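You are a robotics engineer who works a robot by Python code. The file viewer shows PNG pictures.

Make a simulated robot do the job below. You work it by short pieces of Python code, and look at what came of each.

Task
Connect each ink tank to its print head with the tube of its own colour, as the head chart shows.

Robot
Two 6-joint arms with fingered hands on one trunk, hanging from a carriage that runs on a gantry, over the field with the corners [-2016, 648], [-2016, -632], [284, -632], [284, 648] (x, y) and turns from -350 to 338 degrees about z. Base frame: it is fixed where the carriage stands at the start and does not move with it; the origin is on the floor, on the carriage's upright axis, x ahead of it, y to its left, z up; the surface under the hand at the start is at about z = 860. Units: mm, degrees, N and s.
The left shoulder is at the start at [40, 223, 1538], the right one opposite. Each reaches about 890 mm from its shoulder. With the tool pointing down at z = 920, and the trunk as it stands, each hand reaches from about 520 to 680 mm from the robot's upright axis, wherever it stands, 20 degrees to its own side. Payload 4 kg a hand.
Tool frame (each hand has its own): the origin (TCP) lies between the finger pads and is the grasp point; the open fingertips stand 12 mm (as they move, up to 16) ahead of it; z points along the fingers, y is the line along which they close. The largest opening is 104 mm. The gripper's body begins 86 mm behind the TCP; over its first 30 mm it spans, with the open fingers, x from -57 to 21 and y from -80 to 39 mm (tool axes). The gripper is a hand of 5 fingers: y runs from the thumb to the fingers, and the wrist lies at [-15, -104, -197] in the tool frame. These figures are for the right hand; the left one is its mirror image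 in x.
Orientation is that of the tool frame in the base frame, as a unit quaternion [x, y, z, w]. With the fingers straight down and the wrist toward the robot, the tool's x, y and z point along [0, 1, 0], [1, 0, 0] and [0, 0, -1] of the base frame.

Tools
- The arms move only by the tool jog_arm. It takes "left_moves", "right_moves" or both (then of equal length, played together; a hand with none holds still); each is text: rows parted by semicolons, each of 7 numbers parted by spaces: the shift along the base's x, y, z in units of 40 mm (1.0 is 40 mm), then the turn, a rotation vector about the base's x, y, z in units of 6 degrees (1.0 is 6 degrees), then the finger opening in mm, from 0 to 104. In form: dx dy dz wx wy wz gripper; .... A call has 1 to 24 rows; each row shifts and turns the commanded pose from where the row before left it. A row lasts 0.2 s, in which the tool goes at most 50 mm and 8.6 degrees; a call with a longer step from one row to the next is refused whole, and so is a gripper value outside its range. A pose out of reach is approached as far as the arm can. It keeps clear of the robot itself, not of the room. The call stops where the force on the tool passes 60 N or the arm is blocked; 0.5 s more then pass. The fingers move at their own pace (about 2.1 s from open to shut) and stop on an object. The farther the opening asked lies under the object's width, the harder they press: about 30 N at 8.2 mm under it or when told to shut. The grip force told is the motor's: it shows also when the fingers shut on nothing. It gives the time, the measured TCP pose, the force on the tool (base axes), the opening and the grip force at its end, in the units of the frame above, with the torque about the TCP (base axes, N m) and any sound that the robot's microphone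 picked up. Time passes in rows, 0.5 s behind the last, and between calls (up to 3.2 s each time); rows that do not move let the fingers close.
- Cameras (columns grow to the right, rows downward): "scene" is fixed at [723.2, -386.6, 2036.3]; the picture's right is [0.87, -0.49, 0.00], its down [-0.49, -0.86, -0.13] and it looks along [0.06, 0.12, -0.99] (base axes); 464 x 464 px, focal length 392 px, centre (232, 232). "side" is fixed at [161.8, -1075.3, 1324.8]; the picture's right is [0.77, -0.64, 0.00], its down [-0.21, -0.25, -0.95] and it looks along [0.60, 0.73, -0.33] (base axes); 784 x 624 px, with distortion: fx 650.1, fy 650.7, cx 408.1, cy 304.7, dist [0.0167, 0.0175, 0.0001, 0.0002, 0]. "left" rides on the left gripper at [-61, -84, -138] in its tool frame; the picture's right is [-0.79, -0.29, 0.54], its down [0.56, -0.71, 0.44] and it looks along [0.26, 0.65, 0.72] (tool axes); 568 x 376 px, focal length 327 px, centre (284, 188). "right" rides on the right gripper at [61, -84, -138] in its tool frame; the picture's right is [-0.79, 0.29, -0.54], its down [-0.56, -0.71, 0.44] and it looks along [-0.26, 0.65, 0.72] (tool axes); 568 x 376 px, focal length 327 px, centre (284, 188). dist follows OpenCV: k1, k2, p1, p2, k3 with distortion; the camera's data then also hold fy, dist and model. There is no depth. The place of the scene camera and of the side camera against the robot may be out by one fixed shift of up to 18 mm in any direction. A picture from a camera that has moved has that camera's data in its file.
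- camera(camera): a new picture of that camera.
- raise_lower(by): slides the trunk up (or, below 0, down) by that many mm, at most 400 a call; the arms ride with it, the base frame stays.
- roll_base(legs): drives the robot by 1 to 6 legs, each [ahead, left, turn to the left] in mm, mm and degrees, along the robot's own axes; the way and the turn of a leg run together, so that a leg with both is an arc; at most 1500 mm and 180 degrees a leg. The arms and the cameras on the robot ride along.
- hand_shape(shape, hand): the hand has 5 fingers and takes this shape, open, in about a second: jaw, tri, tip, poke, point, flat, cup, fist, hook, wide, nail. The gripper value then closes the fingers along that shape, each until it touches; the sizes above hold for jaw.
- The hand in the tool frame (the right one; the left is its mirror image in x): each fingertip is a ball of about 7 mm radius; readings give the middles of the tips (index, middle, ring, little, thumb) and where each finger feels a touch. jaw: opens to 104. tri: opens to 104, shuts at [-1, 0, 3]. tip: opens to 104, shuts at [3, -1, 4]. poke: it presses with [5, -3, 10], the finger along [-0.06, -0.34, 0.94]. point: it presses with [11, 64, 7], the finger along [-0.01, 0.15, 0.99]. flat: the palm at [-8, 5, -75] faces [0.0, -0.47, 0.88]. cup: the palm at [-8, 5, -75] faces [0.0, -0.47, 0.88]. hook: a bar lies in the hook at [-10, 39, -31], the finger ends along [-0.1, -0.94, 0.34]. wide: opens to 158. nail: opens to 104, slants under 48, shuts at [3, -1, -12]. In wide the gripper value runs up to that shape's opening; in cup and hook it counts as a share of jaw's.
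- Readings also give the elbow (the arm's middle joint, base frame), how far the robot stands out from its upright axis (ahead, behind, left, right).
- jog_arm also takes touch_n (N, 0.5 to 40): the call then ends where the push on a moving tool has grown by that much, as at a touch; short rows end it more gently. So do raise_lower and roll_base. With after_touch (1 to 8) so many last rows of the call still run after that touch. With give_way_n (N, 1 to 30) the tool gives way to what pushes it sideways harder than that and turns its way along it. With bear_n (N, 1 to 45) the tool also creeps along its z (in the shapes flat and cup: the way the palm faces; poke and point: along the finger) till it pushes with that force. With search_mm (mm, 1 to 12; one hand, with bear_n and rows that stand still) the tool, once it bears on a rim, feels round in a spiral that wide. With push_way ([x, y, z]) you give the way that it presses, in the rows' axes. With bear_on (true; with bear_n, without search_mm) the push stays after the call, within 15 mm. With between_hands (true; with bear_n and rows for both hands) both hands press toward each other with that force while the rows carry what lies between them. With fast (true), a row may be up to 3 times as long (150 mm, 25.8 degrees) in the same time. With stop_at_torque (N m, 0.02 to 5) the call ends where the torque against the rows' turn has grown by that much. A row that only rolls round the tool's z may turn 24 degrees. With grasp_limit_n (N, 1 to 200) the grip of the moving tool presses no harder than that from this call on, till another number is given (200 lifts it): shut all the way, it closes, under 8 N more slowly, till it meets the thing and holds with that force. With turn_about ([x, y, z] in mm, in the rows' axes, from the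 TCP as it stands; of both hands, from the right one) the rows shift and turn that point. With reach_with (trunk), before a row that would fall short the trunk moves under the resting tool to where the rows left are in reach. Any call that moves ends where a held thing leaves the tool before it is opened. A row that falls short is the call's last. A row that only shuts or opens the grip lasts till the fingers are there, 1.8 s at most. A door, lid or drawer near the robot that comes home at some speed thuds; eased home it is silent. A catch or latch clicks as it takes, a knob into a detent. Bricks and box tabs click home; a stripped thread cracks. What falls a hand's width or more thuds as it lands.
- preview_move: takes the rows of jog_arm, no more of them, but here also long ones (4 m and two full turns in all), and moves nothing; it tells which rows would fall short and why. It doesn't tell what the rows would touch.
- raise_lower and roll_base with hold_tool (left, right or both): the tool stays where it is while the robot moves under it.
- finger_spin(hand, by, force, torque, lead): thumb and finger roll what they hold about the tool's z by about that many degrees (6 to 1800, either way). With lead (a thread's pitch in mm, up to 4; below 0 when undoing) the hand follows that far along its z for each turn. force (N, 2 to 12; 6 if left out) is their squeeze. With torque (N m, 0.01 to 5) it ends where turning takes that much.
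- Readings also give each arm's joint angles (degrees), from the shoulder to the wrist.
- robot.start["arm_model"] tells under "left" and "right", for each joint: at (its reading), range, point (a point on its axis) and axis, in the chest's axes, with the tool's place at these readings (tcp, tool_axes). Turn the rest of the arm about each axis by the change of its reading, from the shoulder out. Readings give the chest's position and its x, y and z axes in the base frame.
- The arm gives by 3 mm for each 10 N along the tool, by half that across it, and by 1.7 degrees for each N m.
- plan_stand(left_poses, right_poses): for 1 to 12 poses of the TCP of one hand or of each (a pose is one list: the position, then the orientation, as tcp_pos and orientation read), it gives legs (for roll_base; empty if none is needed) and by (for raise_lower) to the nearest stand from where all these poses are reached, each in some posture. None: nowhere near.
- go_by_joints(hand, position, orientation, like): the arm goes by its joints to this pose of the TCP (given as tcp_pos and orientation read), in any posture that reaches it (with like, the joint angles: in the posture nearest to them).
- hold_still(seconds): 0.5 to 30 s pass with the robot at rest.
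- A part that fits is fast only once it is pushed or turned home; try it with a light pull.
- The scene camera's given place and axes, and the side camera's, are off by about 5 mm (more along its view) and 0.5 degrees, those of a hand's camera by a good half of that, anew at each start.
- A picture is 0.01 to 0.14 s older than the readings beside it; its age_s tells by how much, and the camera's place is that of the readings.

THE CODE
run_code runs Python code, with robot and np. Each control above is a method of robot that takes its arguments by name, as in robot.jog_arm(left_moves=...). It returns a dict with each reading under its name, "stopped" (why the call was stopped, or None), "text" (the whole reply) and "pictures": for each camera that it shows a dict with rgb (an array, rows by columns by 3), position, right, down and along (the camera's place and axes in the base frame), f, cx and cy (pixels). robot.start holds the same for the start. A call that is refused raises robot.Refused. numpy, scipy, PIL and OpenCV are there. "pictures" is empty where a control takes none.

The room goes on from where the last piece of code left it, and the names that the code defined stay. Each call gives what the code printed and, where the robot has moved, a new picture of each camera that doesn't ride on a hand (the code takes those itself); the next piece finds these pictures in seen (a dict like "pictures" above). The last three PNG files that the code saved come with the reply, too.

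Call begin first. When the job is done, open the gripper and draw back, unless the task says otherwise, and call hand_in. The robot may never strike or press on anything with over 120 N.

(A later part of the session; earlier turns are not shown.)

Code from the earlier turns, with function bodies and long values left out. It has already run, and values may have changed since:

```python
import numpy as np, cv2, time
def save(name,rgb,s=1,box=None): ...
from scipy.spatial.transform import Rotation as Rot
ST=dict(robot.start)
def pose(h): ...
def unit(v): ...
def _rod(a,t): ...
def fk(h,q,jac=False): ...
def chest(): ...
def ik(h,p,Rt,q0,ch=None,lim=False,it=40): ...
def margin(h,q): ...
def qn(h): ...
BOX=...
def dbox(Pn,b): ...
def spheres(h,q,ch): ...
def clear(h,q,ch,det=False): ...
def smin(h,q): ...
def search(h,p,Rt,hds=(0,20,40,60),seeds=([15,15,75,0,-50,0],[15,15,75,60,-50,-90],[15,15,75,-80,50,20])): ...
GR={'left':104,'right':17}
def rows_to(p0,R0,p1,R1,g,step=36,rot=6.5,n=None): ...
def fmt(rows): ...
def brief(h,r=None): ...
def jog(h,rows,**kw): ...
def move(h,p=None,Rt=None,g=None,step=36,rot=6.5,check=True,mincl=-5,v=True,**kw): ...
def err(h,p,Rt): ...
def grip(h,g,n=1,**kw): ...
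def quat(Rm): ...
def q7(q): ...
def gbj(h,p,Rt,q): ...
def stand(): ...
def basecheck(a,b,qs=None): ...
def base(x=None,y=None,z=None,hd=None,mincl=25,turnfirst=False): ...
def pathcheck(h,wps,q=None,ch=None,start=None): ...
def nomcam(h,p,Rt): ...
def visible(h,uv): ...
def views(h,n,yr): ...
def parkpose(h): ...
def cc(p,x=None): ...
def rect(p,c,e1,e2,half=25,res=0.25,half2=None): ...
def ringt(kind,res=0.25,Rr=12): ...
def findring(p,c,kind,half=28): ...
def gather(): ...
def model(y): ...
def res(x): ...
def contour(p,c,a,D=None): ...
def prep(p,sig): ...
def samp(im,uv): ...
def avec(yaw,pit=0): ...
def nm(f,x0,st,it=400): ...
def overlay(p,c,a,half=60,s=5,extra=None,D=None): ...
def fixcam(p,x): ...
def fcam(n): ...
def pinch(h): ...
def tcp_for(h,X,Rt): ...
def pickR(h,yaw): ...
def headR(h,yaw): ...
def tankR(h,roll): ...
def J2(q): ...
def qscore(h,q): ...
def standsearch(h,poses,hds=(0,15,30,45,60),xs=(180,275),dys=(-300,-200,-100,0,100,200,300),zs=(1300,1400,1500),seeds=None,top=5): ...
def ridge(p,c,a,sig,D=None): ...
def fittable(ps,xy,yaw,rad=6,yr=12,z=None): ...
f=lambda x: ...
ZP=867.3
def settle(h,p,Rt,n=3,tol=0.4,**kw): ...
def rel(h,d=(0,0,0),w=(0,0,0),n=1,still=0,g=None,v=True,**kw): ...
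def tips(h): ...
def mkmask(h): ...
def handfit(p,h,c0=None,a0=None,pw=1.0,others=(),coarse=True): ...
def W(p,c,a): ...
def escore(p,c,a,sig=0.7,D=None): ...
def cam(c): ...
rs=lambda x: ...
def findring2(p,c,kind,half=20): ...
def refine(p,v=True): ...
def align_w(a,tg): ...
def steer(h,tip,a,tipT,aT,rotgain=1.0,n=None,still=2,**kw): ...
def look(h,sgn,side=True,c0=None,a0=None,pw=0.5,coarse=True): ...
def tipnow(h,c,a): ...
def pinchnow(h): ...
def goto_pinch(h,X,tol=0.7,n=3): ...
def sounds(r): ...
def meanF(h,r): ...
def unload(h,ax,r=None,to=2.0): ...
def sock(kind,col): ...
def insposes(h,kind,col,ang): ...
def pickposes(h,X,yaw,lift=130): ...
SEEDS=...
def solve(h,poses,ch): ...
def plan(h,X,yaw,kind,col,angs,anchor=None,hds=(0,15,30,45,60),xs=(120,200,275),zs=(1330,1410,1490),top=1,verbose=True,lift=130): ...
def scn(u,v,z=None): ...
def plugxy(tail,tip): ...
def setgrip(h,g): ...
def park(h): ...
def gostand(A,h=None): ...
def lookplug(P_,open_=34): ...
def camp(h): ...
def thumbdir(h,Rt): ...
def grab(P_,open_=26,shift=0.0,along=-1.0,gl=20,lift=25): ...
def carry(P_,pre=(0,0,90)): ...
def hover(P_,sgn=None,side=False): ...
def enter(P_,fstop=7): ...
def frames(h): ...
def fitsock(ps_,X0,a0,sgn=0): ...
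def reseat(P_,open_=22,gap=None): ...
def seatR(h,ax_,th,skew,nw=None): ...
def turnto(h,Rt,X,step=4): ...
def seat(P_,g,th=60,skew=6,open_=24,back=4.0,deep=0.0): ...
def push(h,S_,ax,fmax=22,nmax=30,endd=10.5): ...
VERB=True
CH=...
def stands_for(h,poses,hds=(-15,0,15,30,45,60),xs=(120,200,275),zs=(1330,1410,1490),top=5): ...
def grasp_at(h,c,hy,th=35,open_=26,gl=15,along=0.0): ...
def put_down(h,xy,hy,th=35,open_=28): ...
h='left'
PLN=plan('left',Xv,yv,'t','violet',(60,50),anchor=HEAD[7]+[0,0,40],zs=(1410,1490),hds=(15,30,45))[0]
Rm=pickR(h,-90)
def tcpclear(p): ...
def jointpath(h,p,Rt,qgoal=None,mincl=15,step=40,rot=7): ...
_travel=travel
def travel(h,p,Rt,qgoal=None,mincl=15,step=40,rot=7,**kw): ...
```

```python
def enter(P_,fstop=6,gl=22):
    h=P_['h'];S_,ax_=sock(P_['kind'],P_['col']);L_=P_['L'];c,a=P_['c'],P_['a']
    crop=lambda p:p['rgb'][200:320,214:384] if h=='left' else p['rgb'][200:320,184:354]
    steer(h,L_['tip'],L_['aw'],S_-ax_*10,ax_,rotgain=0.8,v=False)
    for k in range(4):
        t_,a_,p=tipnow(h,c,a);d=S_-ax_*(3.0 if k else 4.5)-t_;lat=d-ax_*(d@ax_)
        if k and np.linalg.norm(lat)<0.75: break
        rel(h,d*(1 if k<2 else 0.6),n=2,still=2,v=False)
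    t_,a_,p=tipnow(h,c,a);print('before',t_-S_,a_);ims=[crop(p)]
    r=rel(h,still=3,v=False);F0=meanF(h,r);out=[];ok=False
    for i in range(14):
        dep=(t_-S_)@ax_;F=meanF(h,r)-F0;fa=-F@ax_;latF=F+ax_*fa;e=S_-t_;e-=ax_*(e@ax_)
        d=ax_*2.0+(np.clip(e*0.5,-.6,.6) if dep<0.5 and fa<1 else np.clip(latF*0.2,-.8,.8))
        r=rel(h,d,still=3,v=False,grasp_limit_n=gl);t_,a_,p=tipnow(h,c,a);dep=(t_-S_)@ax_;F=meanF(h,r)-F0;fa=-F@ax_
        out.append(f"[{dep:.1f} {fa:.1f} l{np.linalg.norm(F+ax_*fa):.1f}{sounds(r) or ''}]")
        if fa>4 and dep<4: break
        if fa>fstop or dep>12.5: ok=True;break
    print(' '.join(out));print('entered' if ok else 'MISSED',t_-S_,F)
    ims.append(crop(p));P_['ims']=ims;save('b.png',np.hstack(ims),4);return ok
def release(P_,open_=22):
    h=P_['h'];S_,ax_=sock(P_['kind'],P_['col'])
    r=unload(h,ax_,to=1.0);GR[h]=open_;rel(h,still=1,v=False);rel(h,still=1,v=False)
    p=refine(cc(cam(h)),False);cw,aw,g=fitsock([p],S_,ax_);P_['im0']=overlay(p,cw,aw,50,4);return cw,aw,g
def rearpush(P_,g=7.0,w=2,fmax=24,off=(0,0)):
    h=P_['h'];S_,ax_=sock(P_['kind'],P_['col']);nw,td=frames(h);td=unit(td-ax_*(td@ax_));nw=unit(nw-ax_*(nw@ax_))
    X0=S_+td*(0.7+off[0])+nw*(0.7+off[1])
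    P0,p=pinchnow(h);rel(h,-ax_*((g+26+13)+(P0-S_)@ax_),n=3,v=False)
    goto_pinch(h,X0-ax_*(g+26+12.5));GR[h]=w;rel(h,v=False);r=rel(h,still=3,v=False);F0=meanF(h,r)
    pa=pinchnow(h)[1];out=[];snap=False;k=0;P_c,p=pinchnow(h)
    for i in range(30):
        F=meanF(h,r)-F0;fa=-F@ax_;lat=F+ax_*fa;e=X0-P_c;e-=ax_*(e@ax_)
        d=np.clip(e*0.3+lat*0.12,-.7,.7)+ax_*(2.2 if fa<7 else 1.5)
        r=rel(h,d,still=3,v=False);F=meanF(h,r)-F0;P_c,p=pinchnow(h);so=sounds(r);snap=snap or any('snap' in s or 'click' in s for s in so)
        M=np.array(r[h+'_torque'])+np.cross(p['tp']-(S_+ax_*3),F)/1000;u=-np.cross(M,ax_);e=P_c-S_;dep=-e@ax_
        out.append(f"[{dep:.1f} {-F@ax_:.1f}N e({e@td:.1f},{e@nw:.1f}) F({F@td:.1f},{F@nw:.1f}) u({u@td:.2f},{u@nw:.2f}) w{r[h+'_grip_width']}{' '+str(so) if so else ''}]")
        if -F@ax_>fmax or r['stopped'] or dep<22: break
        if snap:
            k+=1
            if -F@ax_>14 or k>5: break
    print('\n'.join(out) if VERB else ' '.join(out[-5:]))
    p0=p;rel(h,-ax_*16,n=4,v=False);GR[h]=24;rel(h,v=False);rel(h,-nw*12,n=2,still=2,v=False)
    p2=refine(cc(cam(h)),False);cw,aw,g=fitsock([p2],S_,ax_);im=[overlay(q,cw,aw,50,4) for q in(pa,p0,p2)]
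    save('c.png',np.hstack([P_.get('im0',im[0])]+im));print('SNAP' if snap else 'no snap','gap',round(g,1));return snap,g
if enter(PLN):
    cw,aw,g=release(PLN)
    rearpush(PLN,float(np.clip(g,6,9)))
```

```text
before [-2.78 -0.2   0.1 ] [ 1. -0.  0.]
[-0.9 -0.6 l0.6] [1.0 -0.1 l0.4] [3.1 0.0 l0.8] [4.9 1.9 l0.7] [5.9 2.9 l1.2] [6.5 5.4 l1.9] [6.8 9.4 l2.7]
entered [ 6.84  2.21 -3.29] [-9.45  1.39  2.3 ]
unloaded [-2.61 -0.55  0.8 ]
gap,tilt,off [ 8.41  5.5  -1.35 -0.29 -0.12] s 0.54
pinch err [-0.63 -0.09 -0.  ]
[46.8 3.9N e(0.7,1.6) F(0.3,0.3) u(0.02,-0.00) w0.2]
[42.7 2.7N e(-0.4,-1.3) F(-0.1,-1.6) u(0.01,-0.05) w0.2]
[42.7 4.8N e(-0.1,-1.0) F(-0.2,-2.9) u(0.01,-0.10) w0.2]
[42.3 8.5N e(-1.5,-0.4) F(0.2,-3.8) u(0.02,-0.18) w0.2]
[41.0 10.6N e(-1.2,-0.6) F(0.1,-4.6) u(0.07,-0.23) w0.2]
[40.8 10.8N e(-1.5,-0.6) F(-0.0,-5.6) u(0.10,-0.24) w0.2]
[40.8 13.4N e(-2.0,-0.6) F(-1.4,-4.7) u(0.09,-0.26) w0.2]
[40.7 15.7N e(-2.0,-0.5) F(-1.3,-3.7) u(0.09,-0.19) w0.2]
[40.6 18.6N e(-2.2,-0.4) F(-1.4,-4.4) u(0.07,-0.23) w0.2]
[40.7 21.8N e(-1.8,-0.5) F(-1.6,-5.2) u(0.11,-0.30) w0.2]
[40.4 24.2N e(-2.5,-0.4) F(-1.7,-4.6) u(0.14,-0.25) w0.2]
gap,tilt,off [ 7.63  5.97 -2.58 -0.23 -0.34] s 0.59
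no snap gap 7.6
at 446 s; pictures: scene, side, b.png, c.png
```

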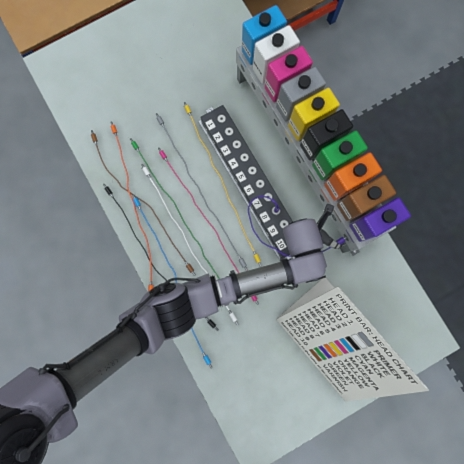

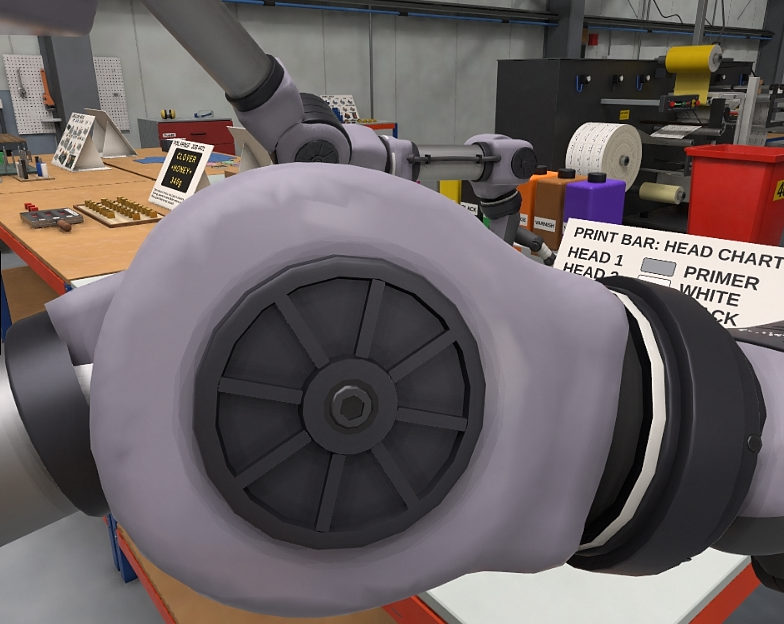

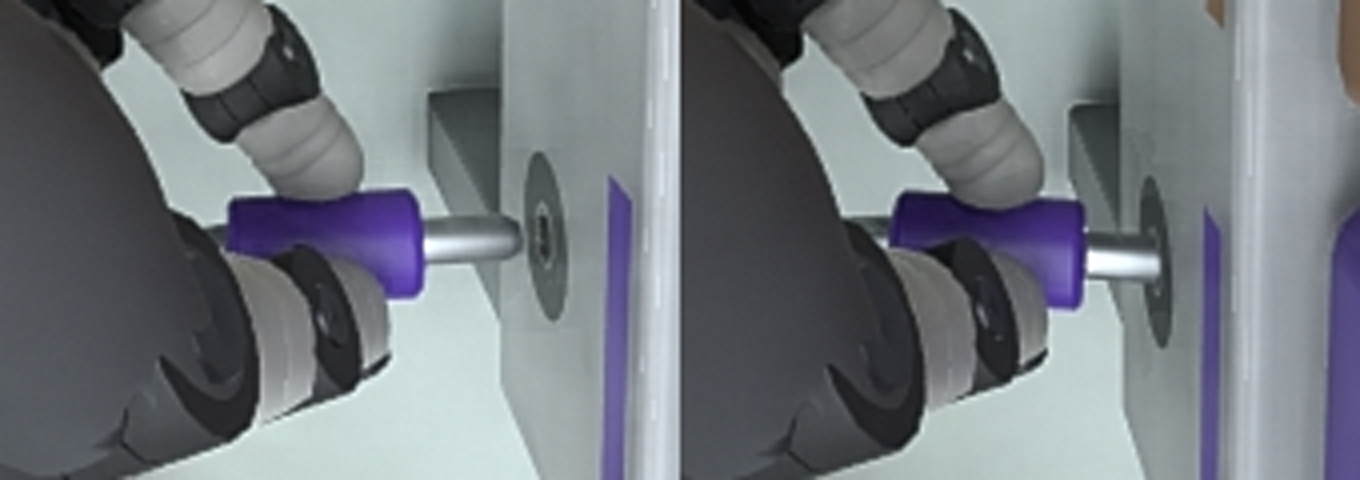

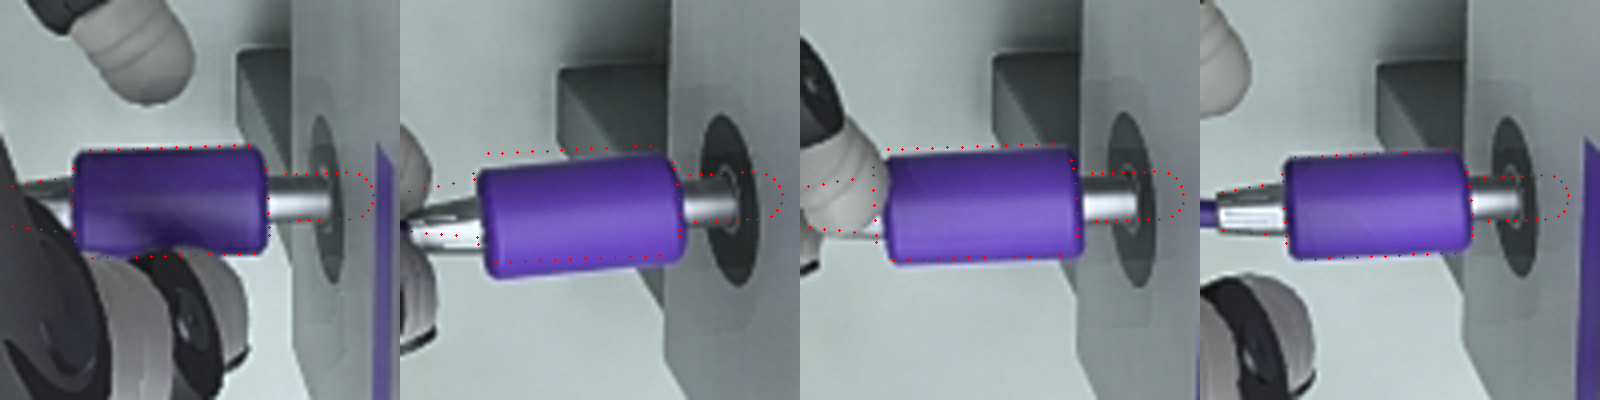

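```python
def push(h,S_,ax,fmax=20,nmax=30,endd=10.5,gls=None):
    r=rel(h,still=3,v=False);snap=False;out=[];k=0;nw,td=frames(h);td=unit(td-ax*(td@ax));nw=np.cross(ax,td)*np.sign(np.cross(ax,td)@nw)
    def state(r):
        F=meanF(h,r);P_,p=pinchnow(h);M=np.array(r[h+'_torque'])+np.cross(p['tp']-(S_+ax*3),F)/1000
        return F,P_,p,-np.cross(M,ax)
    F,P_,p,u=state(r);PS=[p]
    for i in range(nmax):
        fa=-F@ax;m=np.linalg.norm(u)
        d=u*14*max(0,1-0.02/max(m,1e-6));d*=min(1,1.3/max(np.linalg.norm(d),1e-6))
        st=1.6 if m<0.07 else 0.4
        kw={}
        if gls: kw['grasp_limit_n']=float(np.clip(gls+max(fa-5,0)*2,gls,30))
        r=rel(h,d+ax*st,still=3,v=False,**kw);F,P_,p,u=state(r);so=sounds(r);snap=snap or any('snap' in s or 'click' in s for s in so);PS.append(p)
        ft=np.array(r[h+'_fingertips']);sk=(p['tR']@(ft[0]-ft[4]))@ax;e=P_-S_
        dep=-e@ax;out.append(f"[{dep:.1f} {-F@ax:.1f}N e({e@td:.1f},{e@nw:.1f}) F({F@td:.1f},{F@nw:.1f}) u({u@td:.2f},{u@nw:.2f}) w{r[h+'_grip_width']} g{r[h+'_grip_force']:.0f} s{sk:.1f}{' '+str(so) if so else ''}]")
        if -F@ax>fmax or r['stopped'] or r[h+'_grip_width']<3.0 or dep<endd: break
        if snap:
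            k+=1
            if -F@ax>9 or k>4: break
    print('\n'.join(out) if VERB else ' '.join(out[-4:]))
    return snap,r,PS
h='left';S_,ax_=sock('t','violet')
p=refine(cc(cam(h)));cw,aw,g=fitsock([p],S_,ax_);print(cw-S_,aw)
nw,td=frames(h);Xg=cw-aw*2.5+td*0.3
P0,p=pinchnow(h);rel(h,ax_*((Xg-P0)@ax_),n=4,v=False)
goto_pinch(h,Xg)
GR[h]=0;r=rel(h,grasp_limit_n=16,v=False);r=rel(h,still=3)
P0,p=pinchnow(h);M=np.array(r[h+'_torque'])+np.cross(p['tp']-(S_+ax_*3),meanF(h,r))/1000;print(P0-S_,-np.cross(M,ax_),r['left_fingertips'])
save('a.png',overlay(p,cw,aw,50,6))
```

```text
rings ['h9'] corr [ 1.03 -0.44 -0.28 -0.02 -0.02 -0.02] res 0.020000000000000004
gap,tilt,off [ 7.61  6.18 -2.09 -0.44 -0.2 ] s 0.58
[-20.48  -0.55  -2.65] [0.99 0.04 0.11]
pinch err [-0.45  0.12  0.29]
left p [1016.1 -440.1  987.6] F [1.46, 1.38, -0.14] w 7.0 gf 15.9 q [ 40.  25.  37.  24. -61. 133.] | stop: None ['left_touch: [[-4.6, 4.6, 3.6], -, -, -, [-1.0, -9.3, 3.0]]']
[-23.36  -0.51  -2.45] [-0.    0.02  0.04] [[-6.0, 9.4, 4.5], [10.1, -2.5, -59.2], [27.4, -5.6, -65.1], [43.3, -6.5, -70.9], [1.3, -14.3, 3.1]]
at 451 s; pictures: scene, side, a.png
```

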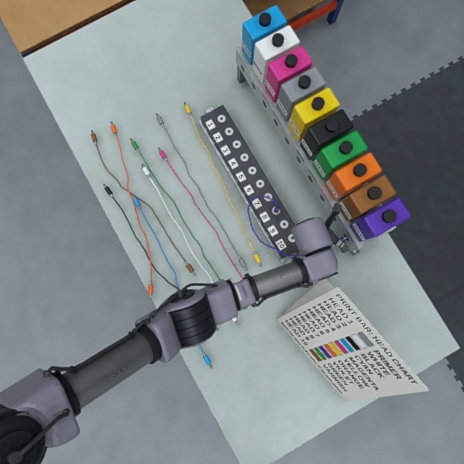

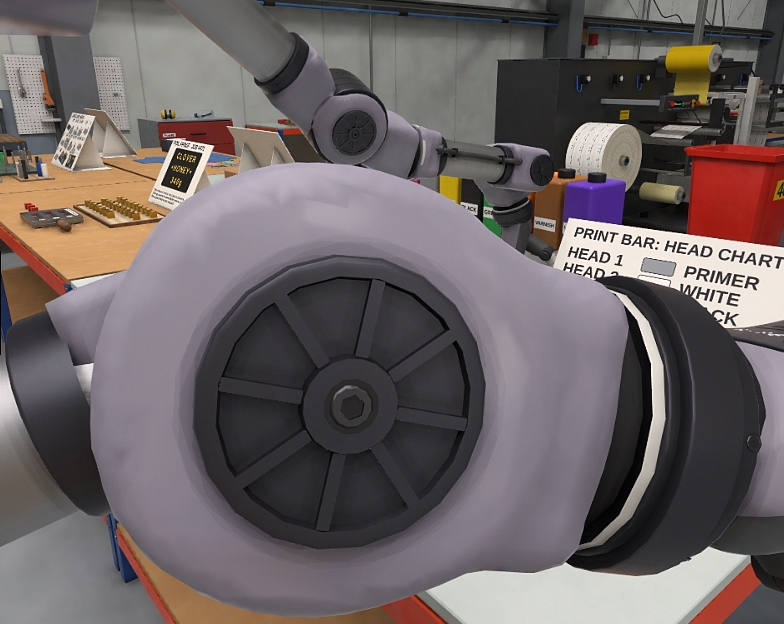

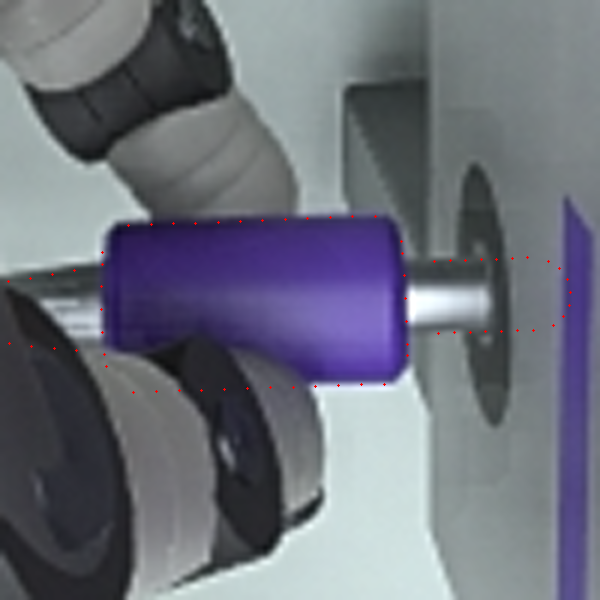

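```python
r=rel(h,[0,0.4,2.3],still=3)
snap,r,PS=push(h,S_,ax_,gls=16)
save('a.png',np.hstack([overlay(q,S_-ax_*20,ax_,50,4) for q in(PS[0],PS[len(PS)//3],PS[2*len(PS)//3],PS[-1])]))
```

```text
left p [1015.8 -440.   990.2] F [1.03, 0.75, -1.42] w 6.9 gf 16.8 q [ 40.  25.  37.  24. -62. 133.] | stop: None ['left_touch: [[-5.0, 5.0, 4.7], -, -, -, [-0.8, -8.7, 2.5]]']
[23.1 1.4N e(-0.4,0.4) F(-1.6,0.6) u(-0.00,0.03) w6.9 g16 s1.4]
[21.9 2.8N e(0.5,-0.7) F(-1.7,0.3) u(-0.02,0.01) w7.0 g16 s1.4]
[21.5 6.2N e(-0.9,0.5) F(-0.2,-0.2) u(0.03,-0.00) w7.0 g16 s1.3]
[20.7 10.0N e(-1.3,0.7) F(0.3,-0.5) u(0.05,-0.03) w6.8 g18 s1.3]
[20.0 12.9N e(-1.7,1.1) F(1.9,-1.4) u(0.11,-0.05) w5.7 g25 s2.5]
[19.9 11.8N e(-1.2,1.0) F(1.5,-0.4) u(0.09,-0.02) w5.4 g30 s2.5]
[19.9 12.1N e(-0.2,0.5) F(0.3,-0.1) u(0.09,-0.04) w5.5 g29 s1.6]
[20.3 11.2N e(-0.3,1.1) F(-0.4,-0.1) u(0.08,-0.03) w5.5 g30 s1.6]
[18.8 11.3N e(1.9,0.8) F(-1.0,1.4) u(-0.03,0.01) w5.8 g28 s1.0]
[17.0 9.5N e(1.8,1.1) F(-0.4,1.1) u(-0.01,-0.02) w5.8 g28 s1.0]
[15.5 9.4N e(1.2,1.4) F(-0.9,1.1) u(0.02,0.00) w5.9 g25 s0.4 ['heard: snap']]
at 463 s; pictures: scene, side, a.png
```

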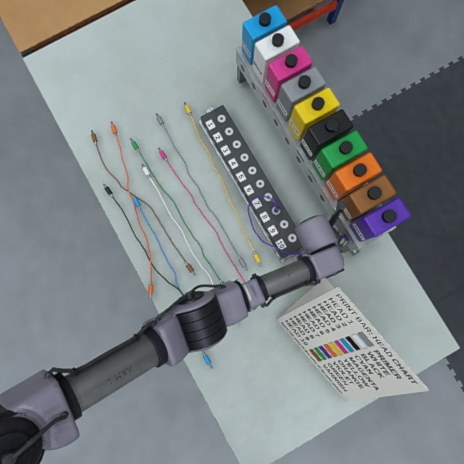

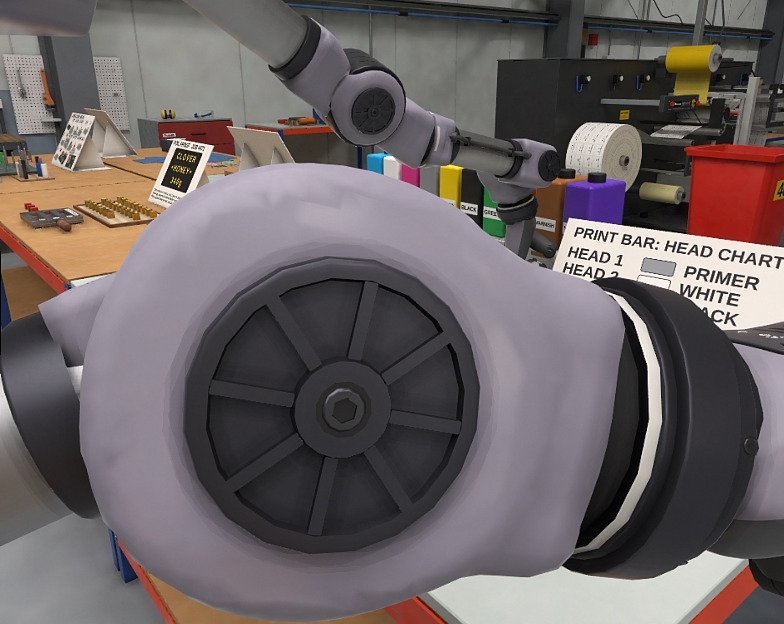

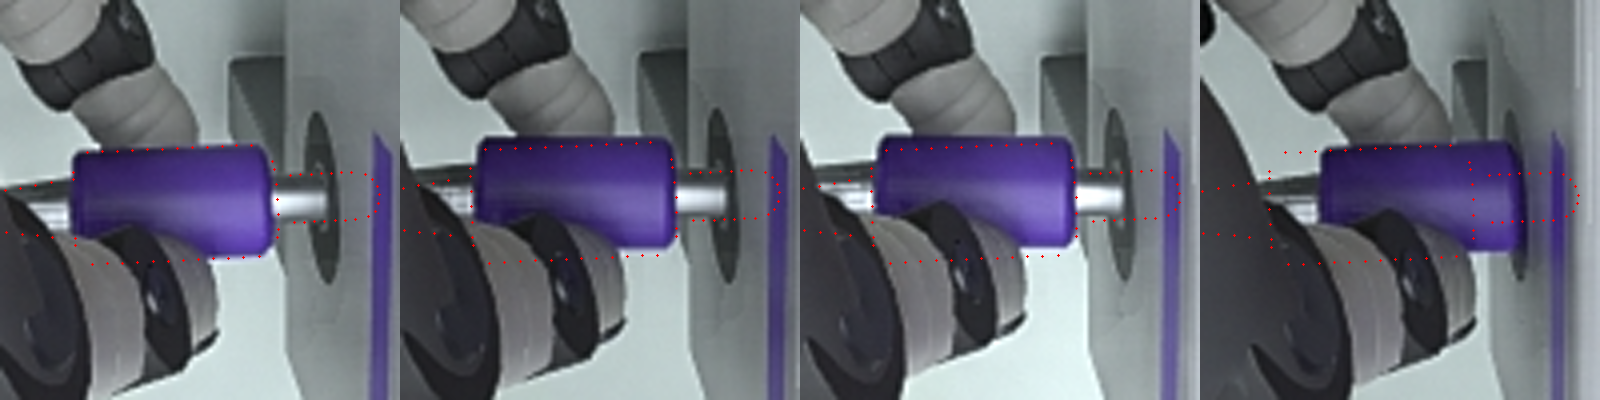

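```python
def finish(P_,r=None,open_=23):
    h=P_['h'];S_,ax_=sock(P_['kind'],P_['col'])
    for i in range(4):
        r=rel(h,ax_*1.2,still=3,v=False,grasp_limit_n=30);F=meanF(h,r)
        if -F@ax_>12.5: break
    print('pressed',F,sounds(r))
    r=unload(h,ax_,r,to=3.0);GR[h]=open_;rel(h,still=1,v=False)
    nw,td=frames(h);rel(h,-ax_*4,v=False);rel(h,-nw*9-ax_*3,n=2,still=2,v=False)
    p2=refine(cc(cam(h)),False);cw,aw,g=fitsock([p2],S_,ax_);P_['imF']=overlay(p2,cw,aw,50,4)
    return g,cw,aw
def retreat(P_):
    h=P_['h'];S_,ax_=sock(P_['kind'],P_['col']);nw,td=frames(h)
    if P_['kind']=='h': rel(h,-nw*30+[0,0,6],n=3,v=False);rel(h,-nw*20+[-60,0,45],n=4,v=False)
    else: rel(h,-nw*28-ax_*6+[0,0,8],n=3,v=False);rel(h,-nw*10+[-70,0,75],n=5,v=False)
    brief(h)
g,cw,aw=finish(PLN,r)
retreat(PLN);p=refine(cc(cam(h)));cw,aw,g=fitsock([p],S_,ax_)
save('a.png',np.hstack([PLN['imF'],overlay(p,cw,aw,50,4)]),1.5);save('b.png',p['rgb'],2)
```

```text
pressed [-12.74   0.27   1.12] []
unloaded [-2.94  0.57 -3.85]
gap,tilt,off [-0.25 -2.13  2.11 -0.13 -0.14] s 0.64
left p [ 943.3 -405.5 1106.5] F [-0.14, -0.09, 0.13] w 23.2 gf 0.1 q [ 14.  41.  90.  39. -85. 154.] | stop: None []
rings ['h9', 't8', 't9'] corr [ 0.96  0.88  0.17  0.02 -0.04  0.03] res 0.04000000000000001
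gap,tilt,off [ 0.11  1.82 -1.83 -0.02  0.02] s 0.48
at 471 s; pictures: scene, side, a.png, b.png
```

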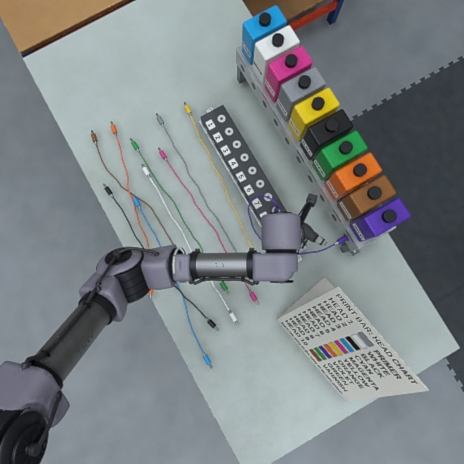

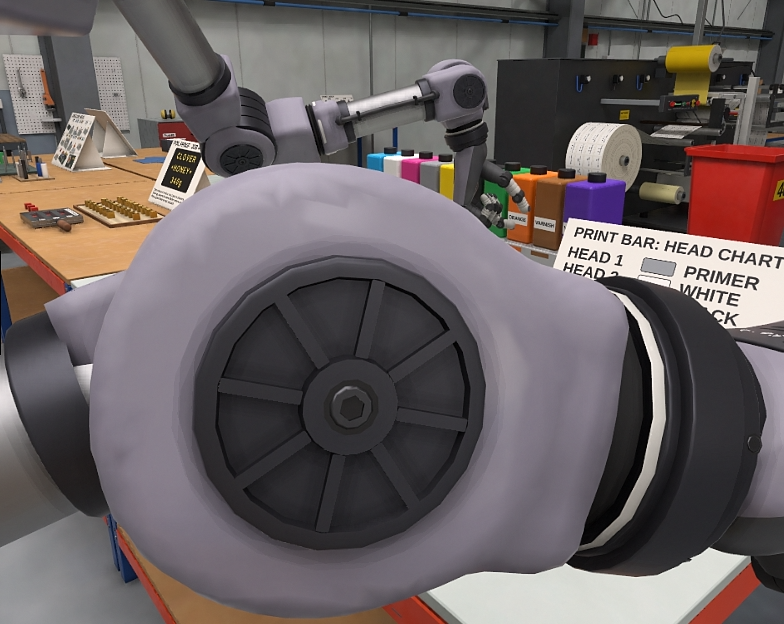

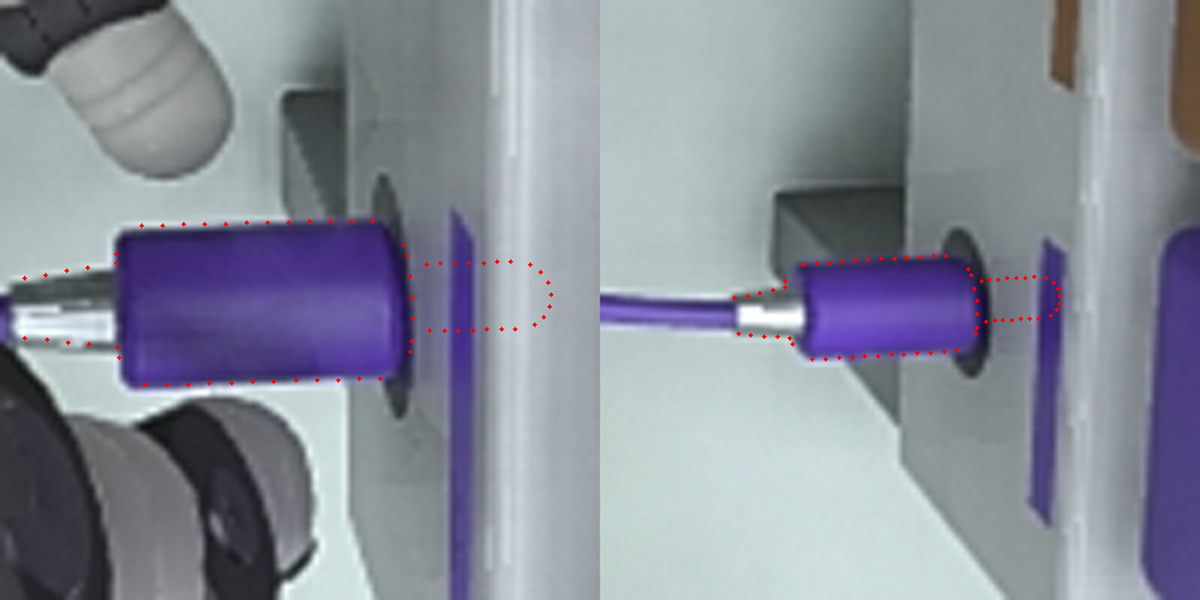

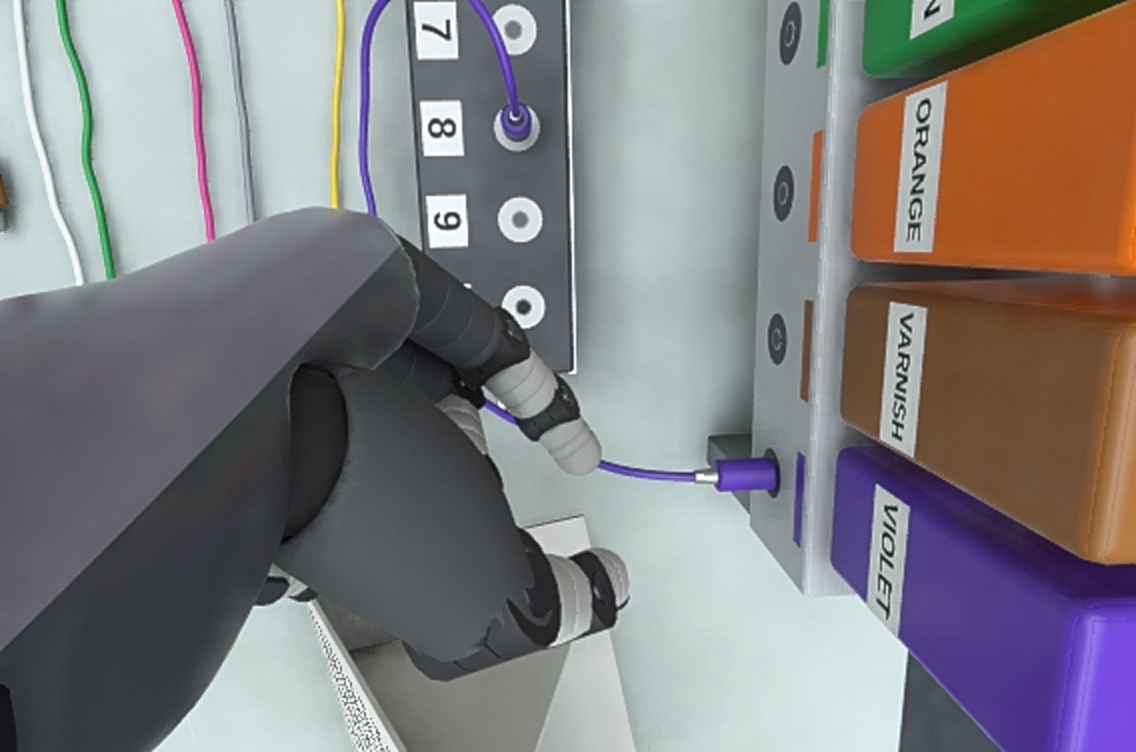

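```python
def approach(P_):
    h=P_['h'];S_,ax_=sock(P_['kind'],P_['col']);L_=P_['L'];c,a=P_['c'],P_['a']
    steer(h,L_['tip'],L_['aw'],S_-ax_*10,ax_,rotgain=0.8,v=False)
    for k in range(4):
        t_,a_,p=tipnow(h,c,a);d=S_-ax_*(3.0 if k else 4.5)-t_;lat=d-ax_*(d@ax_)
        if k and np.linalg.norm(lat)<0.75: break
        rel(h,d*(1 if k<2 else 0.6),n=2,still=2,v=False)
    t_,a_,p=tipnow(h,c,a);print('before',t_-S_,a_);P_['ims']=[overlay(p,*W(p,c,a),50,4)]
    r=rel(h,still=3,v=False,grasp_limit_n=16);F0=meanF(h,r);out=[];ok=False
    for i in range(10):
        dep=(t_-S_)@ax_;F=meanF(h,r)-F0;fa=-F@ax_;latF=F+ax_*fa;e=S_-t_;e-=ax_*(e@ax_)
        d=ax_*1.8+(np.clip(e*0.5,-.6,.6) if fa<1 and np.linalg.norm(latF)<1 else np.clip(latF*0.2,-.6,.6))
        r=rel(h,d,still=3,v=False);t_,a_,p=tipnow(h,c,a);dep=(t_-S_)@ax_;F=meanF(h,r)-F0;fa=-F@ax_
        out.append(f"[{dep:.1f} {fa:.1f} l{np.linalg.norm(F+ax_*fa):.1f}{sounds(r) or ''}]")
        if fa>3.5 and dep<4: break
        if dep>4.2: ok=True;break
    print(' '.join(out),'entered' if ok else 'MISSED',t_-S_,F);P_['ims'].append(overlay(p,*W(p,c,a),50,4));return ok
def regrip(P_):
    h=P_['h'];S_,ax_=sock(P_['kind'],P_['col'])
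    cw,aw,g=release(P_);nw,td=frames(h)
    if g<1.2: return g
    if g>10: raise Exception('plug not found in socket')
    goto_pinch(h,cw-aw*3+td*0.3);GR[h]=0;r=rel(h,grasp_limit_n=16,v=False)
    if r[h+'_grip_width']<3.5: raise Exception('nothing in pinch')
    e=S_-cw;e-=ax_*(e@ax_);rel(h,e*0.8,still=2,v=False);return g
def insert(P_):
    h=P_['h'];S_,ax_=sock(P_['kind'],P_['col'])
    try:
        if not approach(P_): return False
        snap,r,PS=push(h,S_,ax_,gls=16,fmax=17,endd=11);P_['ims'].append(overlay(PS[-1],S_-ax_*13,ax_,50,4))
        if not snap: print('NO SNAP');return False
        g,cw,aw=finish(P_,r);P_['ims'].append(P_['imF'])
        if abs(g)>1.2: print('GAP?',g);return False
        retreat(P_);DONE.add((P_['kind'],P_['col']));print('DONE',P_['kind'],P_['col']);return True
    finally: save('b.png',np.hstack(P_['ims']))
DONE={('h','violet'),('t','violet')}
def carry(P_,pre=(0,0,90)):
    h=P_['h'];IP=insposes(h,P_['kind'],P_['col'],P_['ang'])
    if pre is not None: rel(h,pre,n=5,v=False)
    a=stand();B=P_['B'];same=abs(P_['A'][1]-B[1])<1
    dy=0 if same else a[1]-B[1]
    travel(h,IP[0][0]+[0,dy,0],IP[0][1],P_['qb'][0],step=22,rot=5)
    if not same:
        base(x=B[0],y=B[1],hd=B[3]);travel(h,*IP[0],step=20,rot=5)
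    if ST[h+'_grip_width']<3: raise Exception('lost plug')
VERB=False
PLN=plan('left',np.array([817.3,-368,ZP]),-96,'h','yellow',(-30,-20,-40),hds=(15,30,45),zs=(1330,1410))[0]
gostand(PLN['A'],'left');lookplug(PLN)
```

```text
74.7 left A [ 200. -450. 1330.  -15.] yB -450 ang -30 [ 10.   6.  94.  19. -61.  34.] [ 11.  19.  86.  15. -26. -53.] {'ok': True, 'm': 27, 'cl': 101, 'sm': 85, 'j2': 9, 'q': array([ -4.,  27., 116.,   6., -40., -34.])} {'table': (58, 18), 'bar': (17, 19), 'rack': (106, 17), 'tanks': (122, 16), 'cam': (724, 0), 'chart': (275, 15)}
left p [ 705.7 -539.  1162.1] F [0.0, -0.6, 0.9] w 23.2 gf 0.1 q [-30.  17. 138.  -1. -34.   0.] | stop: None []
Traceback (most recent call last):
  File "code62", line 49, in <module>
    gostand(PLN['A'],'left');lookplug(PLN)
    ~~~~~~~^^^^^^^^^^^^^^^^^
  File "code36", line 38, in gostand
    base(*A,turnfirst=True)
    ~~~~^^^^^^^^^^^^^^^^^^^
  File "code8", line 24, in base
    if cl<mincl: raise Exception(f'base path {s_} clearance {cl}')
                 ^^^^^^^^^^^^^^^^^^^^^^^^^^^^^^^^^^^^^^^^^^^^^^^^^
Exception: base path t clearance -43.98200917088239
at 476 s; pictures: scene, side
```

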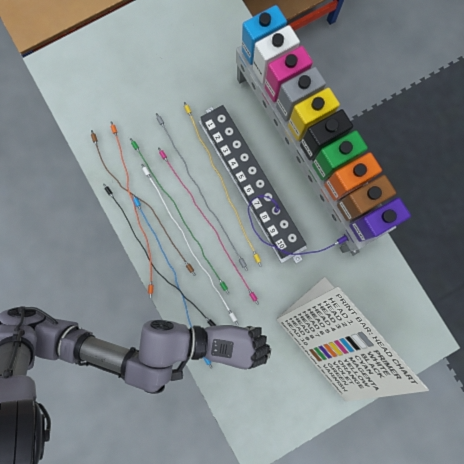

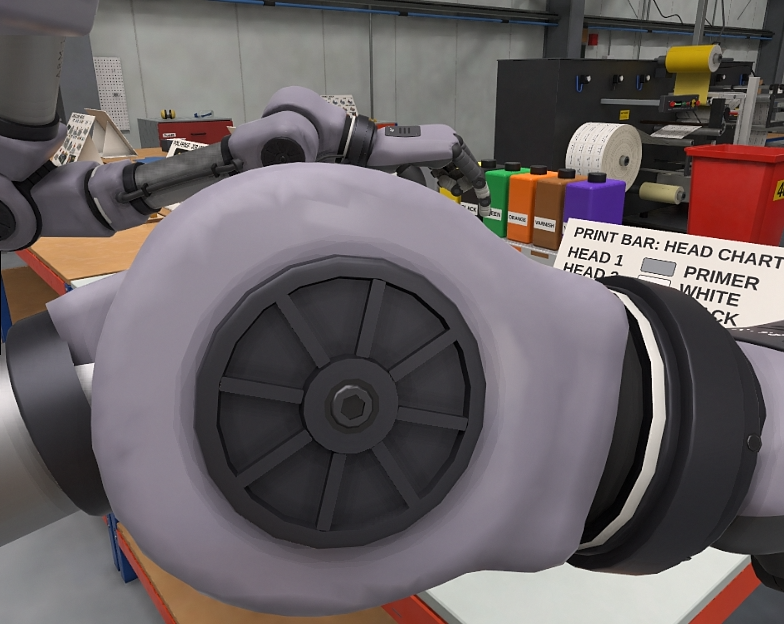

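```python
_base=base
def base(x=None,y=None,z=None,hd=None,mincl=25,turnfirst=False):
    a=stand();return _base(x,y,z,hd,min(mincl,basecheck(a,a)-1),turnfirst)
gostand(PLN['A'],'left');lookplug(PLN)
```

```text
stand [ 206.8 -454.5 1330.2  -15.1]
left p [ 820.6 -329.2  995.7] F [-0.4, -0.4, 0.6] w 32.1 gf 0.1 q [ 14.  16. 110.  26. -80.  44.] | stop: None []
plug [ 819.77 -368.71  867.3 ] -95.7 0.6
at 486 s; pictures: scene, side, a.png
```

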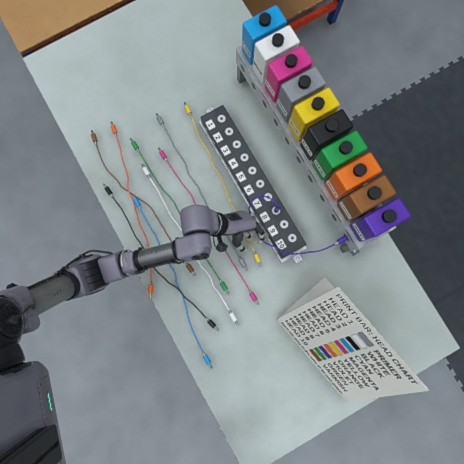

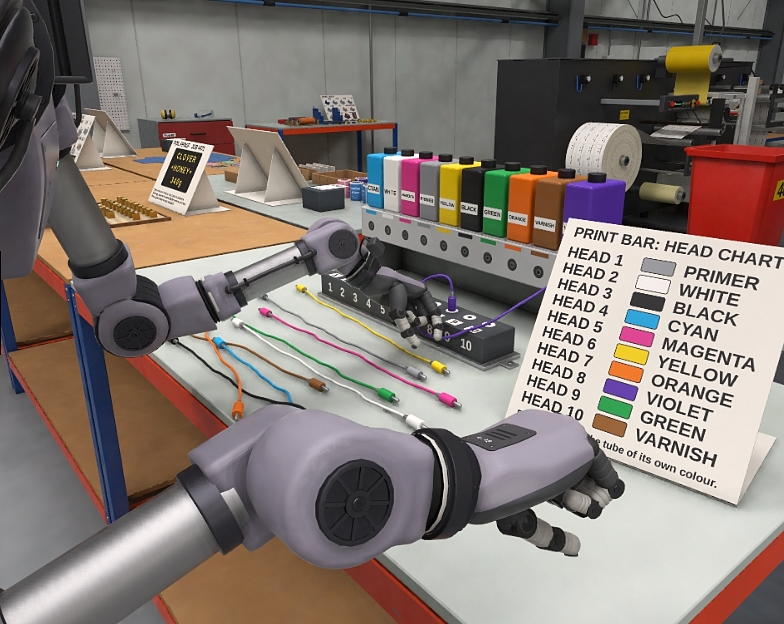

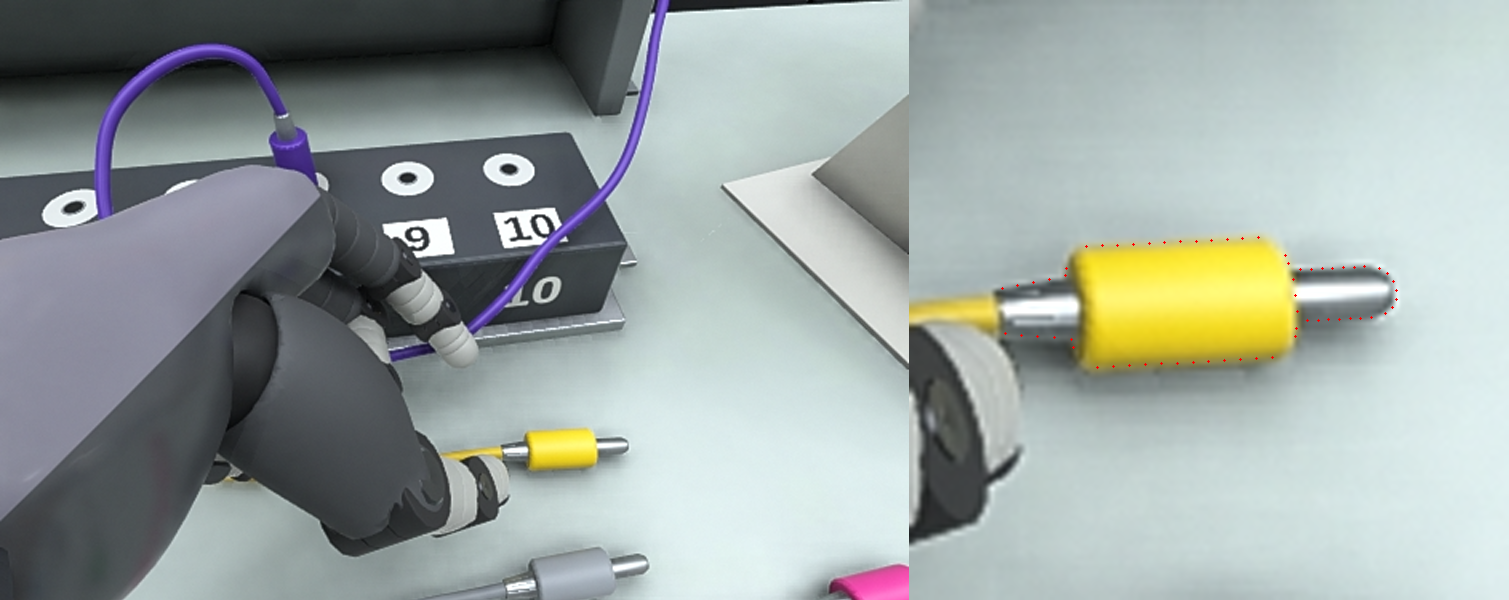

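```python
r=grab(PLN,open_=26,along=-2.5)
carry(PLN,pre=(-15,20,120));hover(PLN)
```

```text
above [0.16 0.19 6.9 ]
touch at [-0.18  1.67  0.48] [-0.1   0.78  1.9 ] [None, None, None, None, [5.9, -23.3, 11.3]]
left p [ 820.4 -362.4  873.7] F [-0.83, -1.84, 6.27] w 1.0 gf 20.2 q [ 10.   7.  95.  20. -61.  35.] | stop: None ['left_touch: [[-4.1, 3.0, 5.0], -, -, -, [3.1, -11.2, 6.0]]']
left p [ 820.2 -360.3  894.6] F [-0.01, 0.02, -0.26] w 0.6 gf 9.2 q [ 10.   8.  98.  20. -65.  36.] | stop: None ['left_touch: [[-3.2, 3.4, 5.4], -, -, -, [2.8, -8.8, 4.7]]']
[]
handfit c(a,b,n)=[0.59 2.9  4.94] ang(b,n)=[13.75  1.89] tip=[27.46  9.54  5.85] s=0.318
left p [ 842.2 -185.3 1020.8] F [-0.9, 0.5, -1.2] w 0.0 gf 9.7 q [ -4.  28. 115.   6. -39. -34.] | stop: None ['left_touch: [[-3.5, 2.1, 4.8], -, -, -, [3.9, -9.2, 4.8]]']
Traceback (most recent call last):
  File "code64", line 3, in <module>
    carry(PLN,pre=(-15,20,120));hover(PLN)
    ~~~~~^^^^^^^^^^^^^^^^^^^^^^
  File "code62", line 46, in carry
    if ST[h+'_grip_width']<3: raise Exception('lost plug')
                              ^^^^^^^^^^^^^^^^^^^^^^^^^^^^
Exception: lost plug
at 502 s; pictures: scene, side, a.png
```

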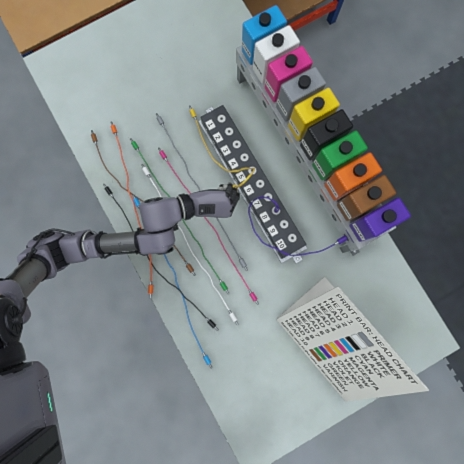

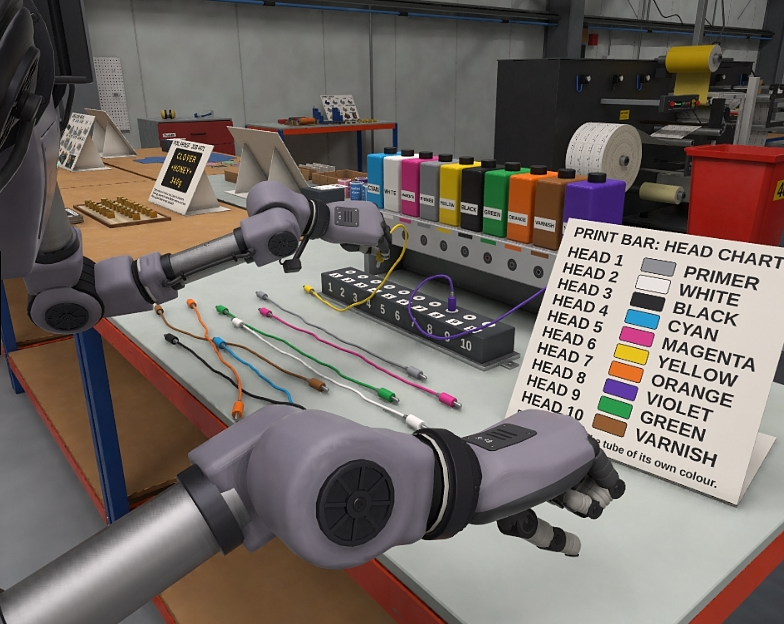

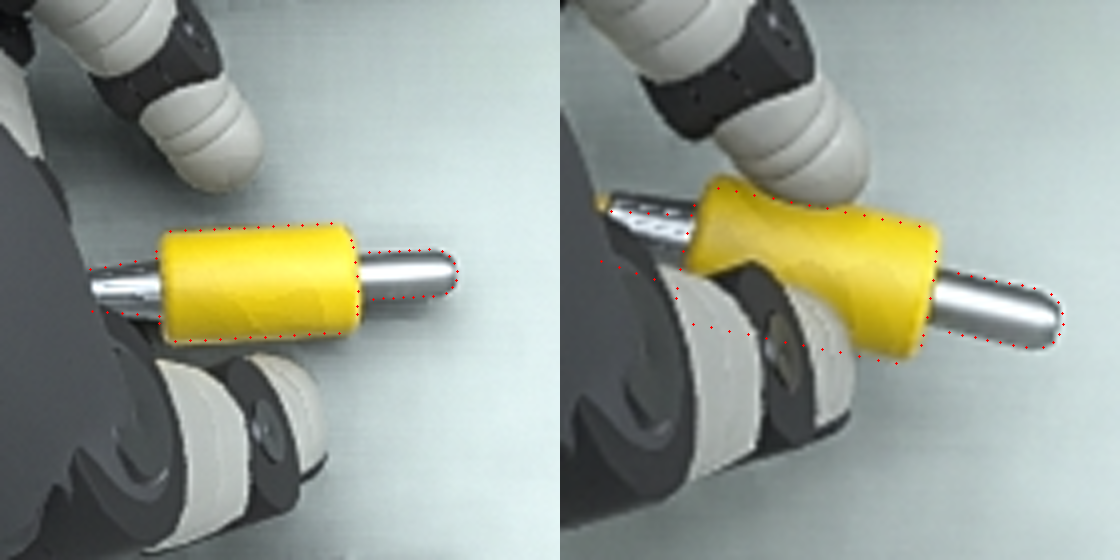

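```python
h='left';L_=look(h,0,side=False,c0=PLN['c'],a0=PLN['a'],pw=3)
print(ST['left_fingertips'])
save('a.png',np.hstack([cv2.resize(L_['p']['rgb'],None,fx=1.6,fy=1.6)[:600],L_['im']]))
```

```text
rings ['h5', 'h6', 'h9', 'h10', 't4', 't7', 't8', 't9'] corr [ 0.02  1.71 -0.35  0.08  0.05  0.03] res 0.1
handfit c(a,b,n)=[0.69 2.62 6.67] ang(b,n)=[18.02  1.7 ] tip=[26.97 11.33  7.49] s=0.268
[[-5.6, 4.2, 5.4], [10.0, -2.2, -59.3], [27.1, -4.4, -65.9], [43.3, -7.3, -70.6], [6.1, -14.2, 3.5]]
at 503 s; pictures: a.png
```

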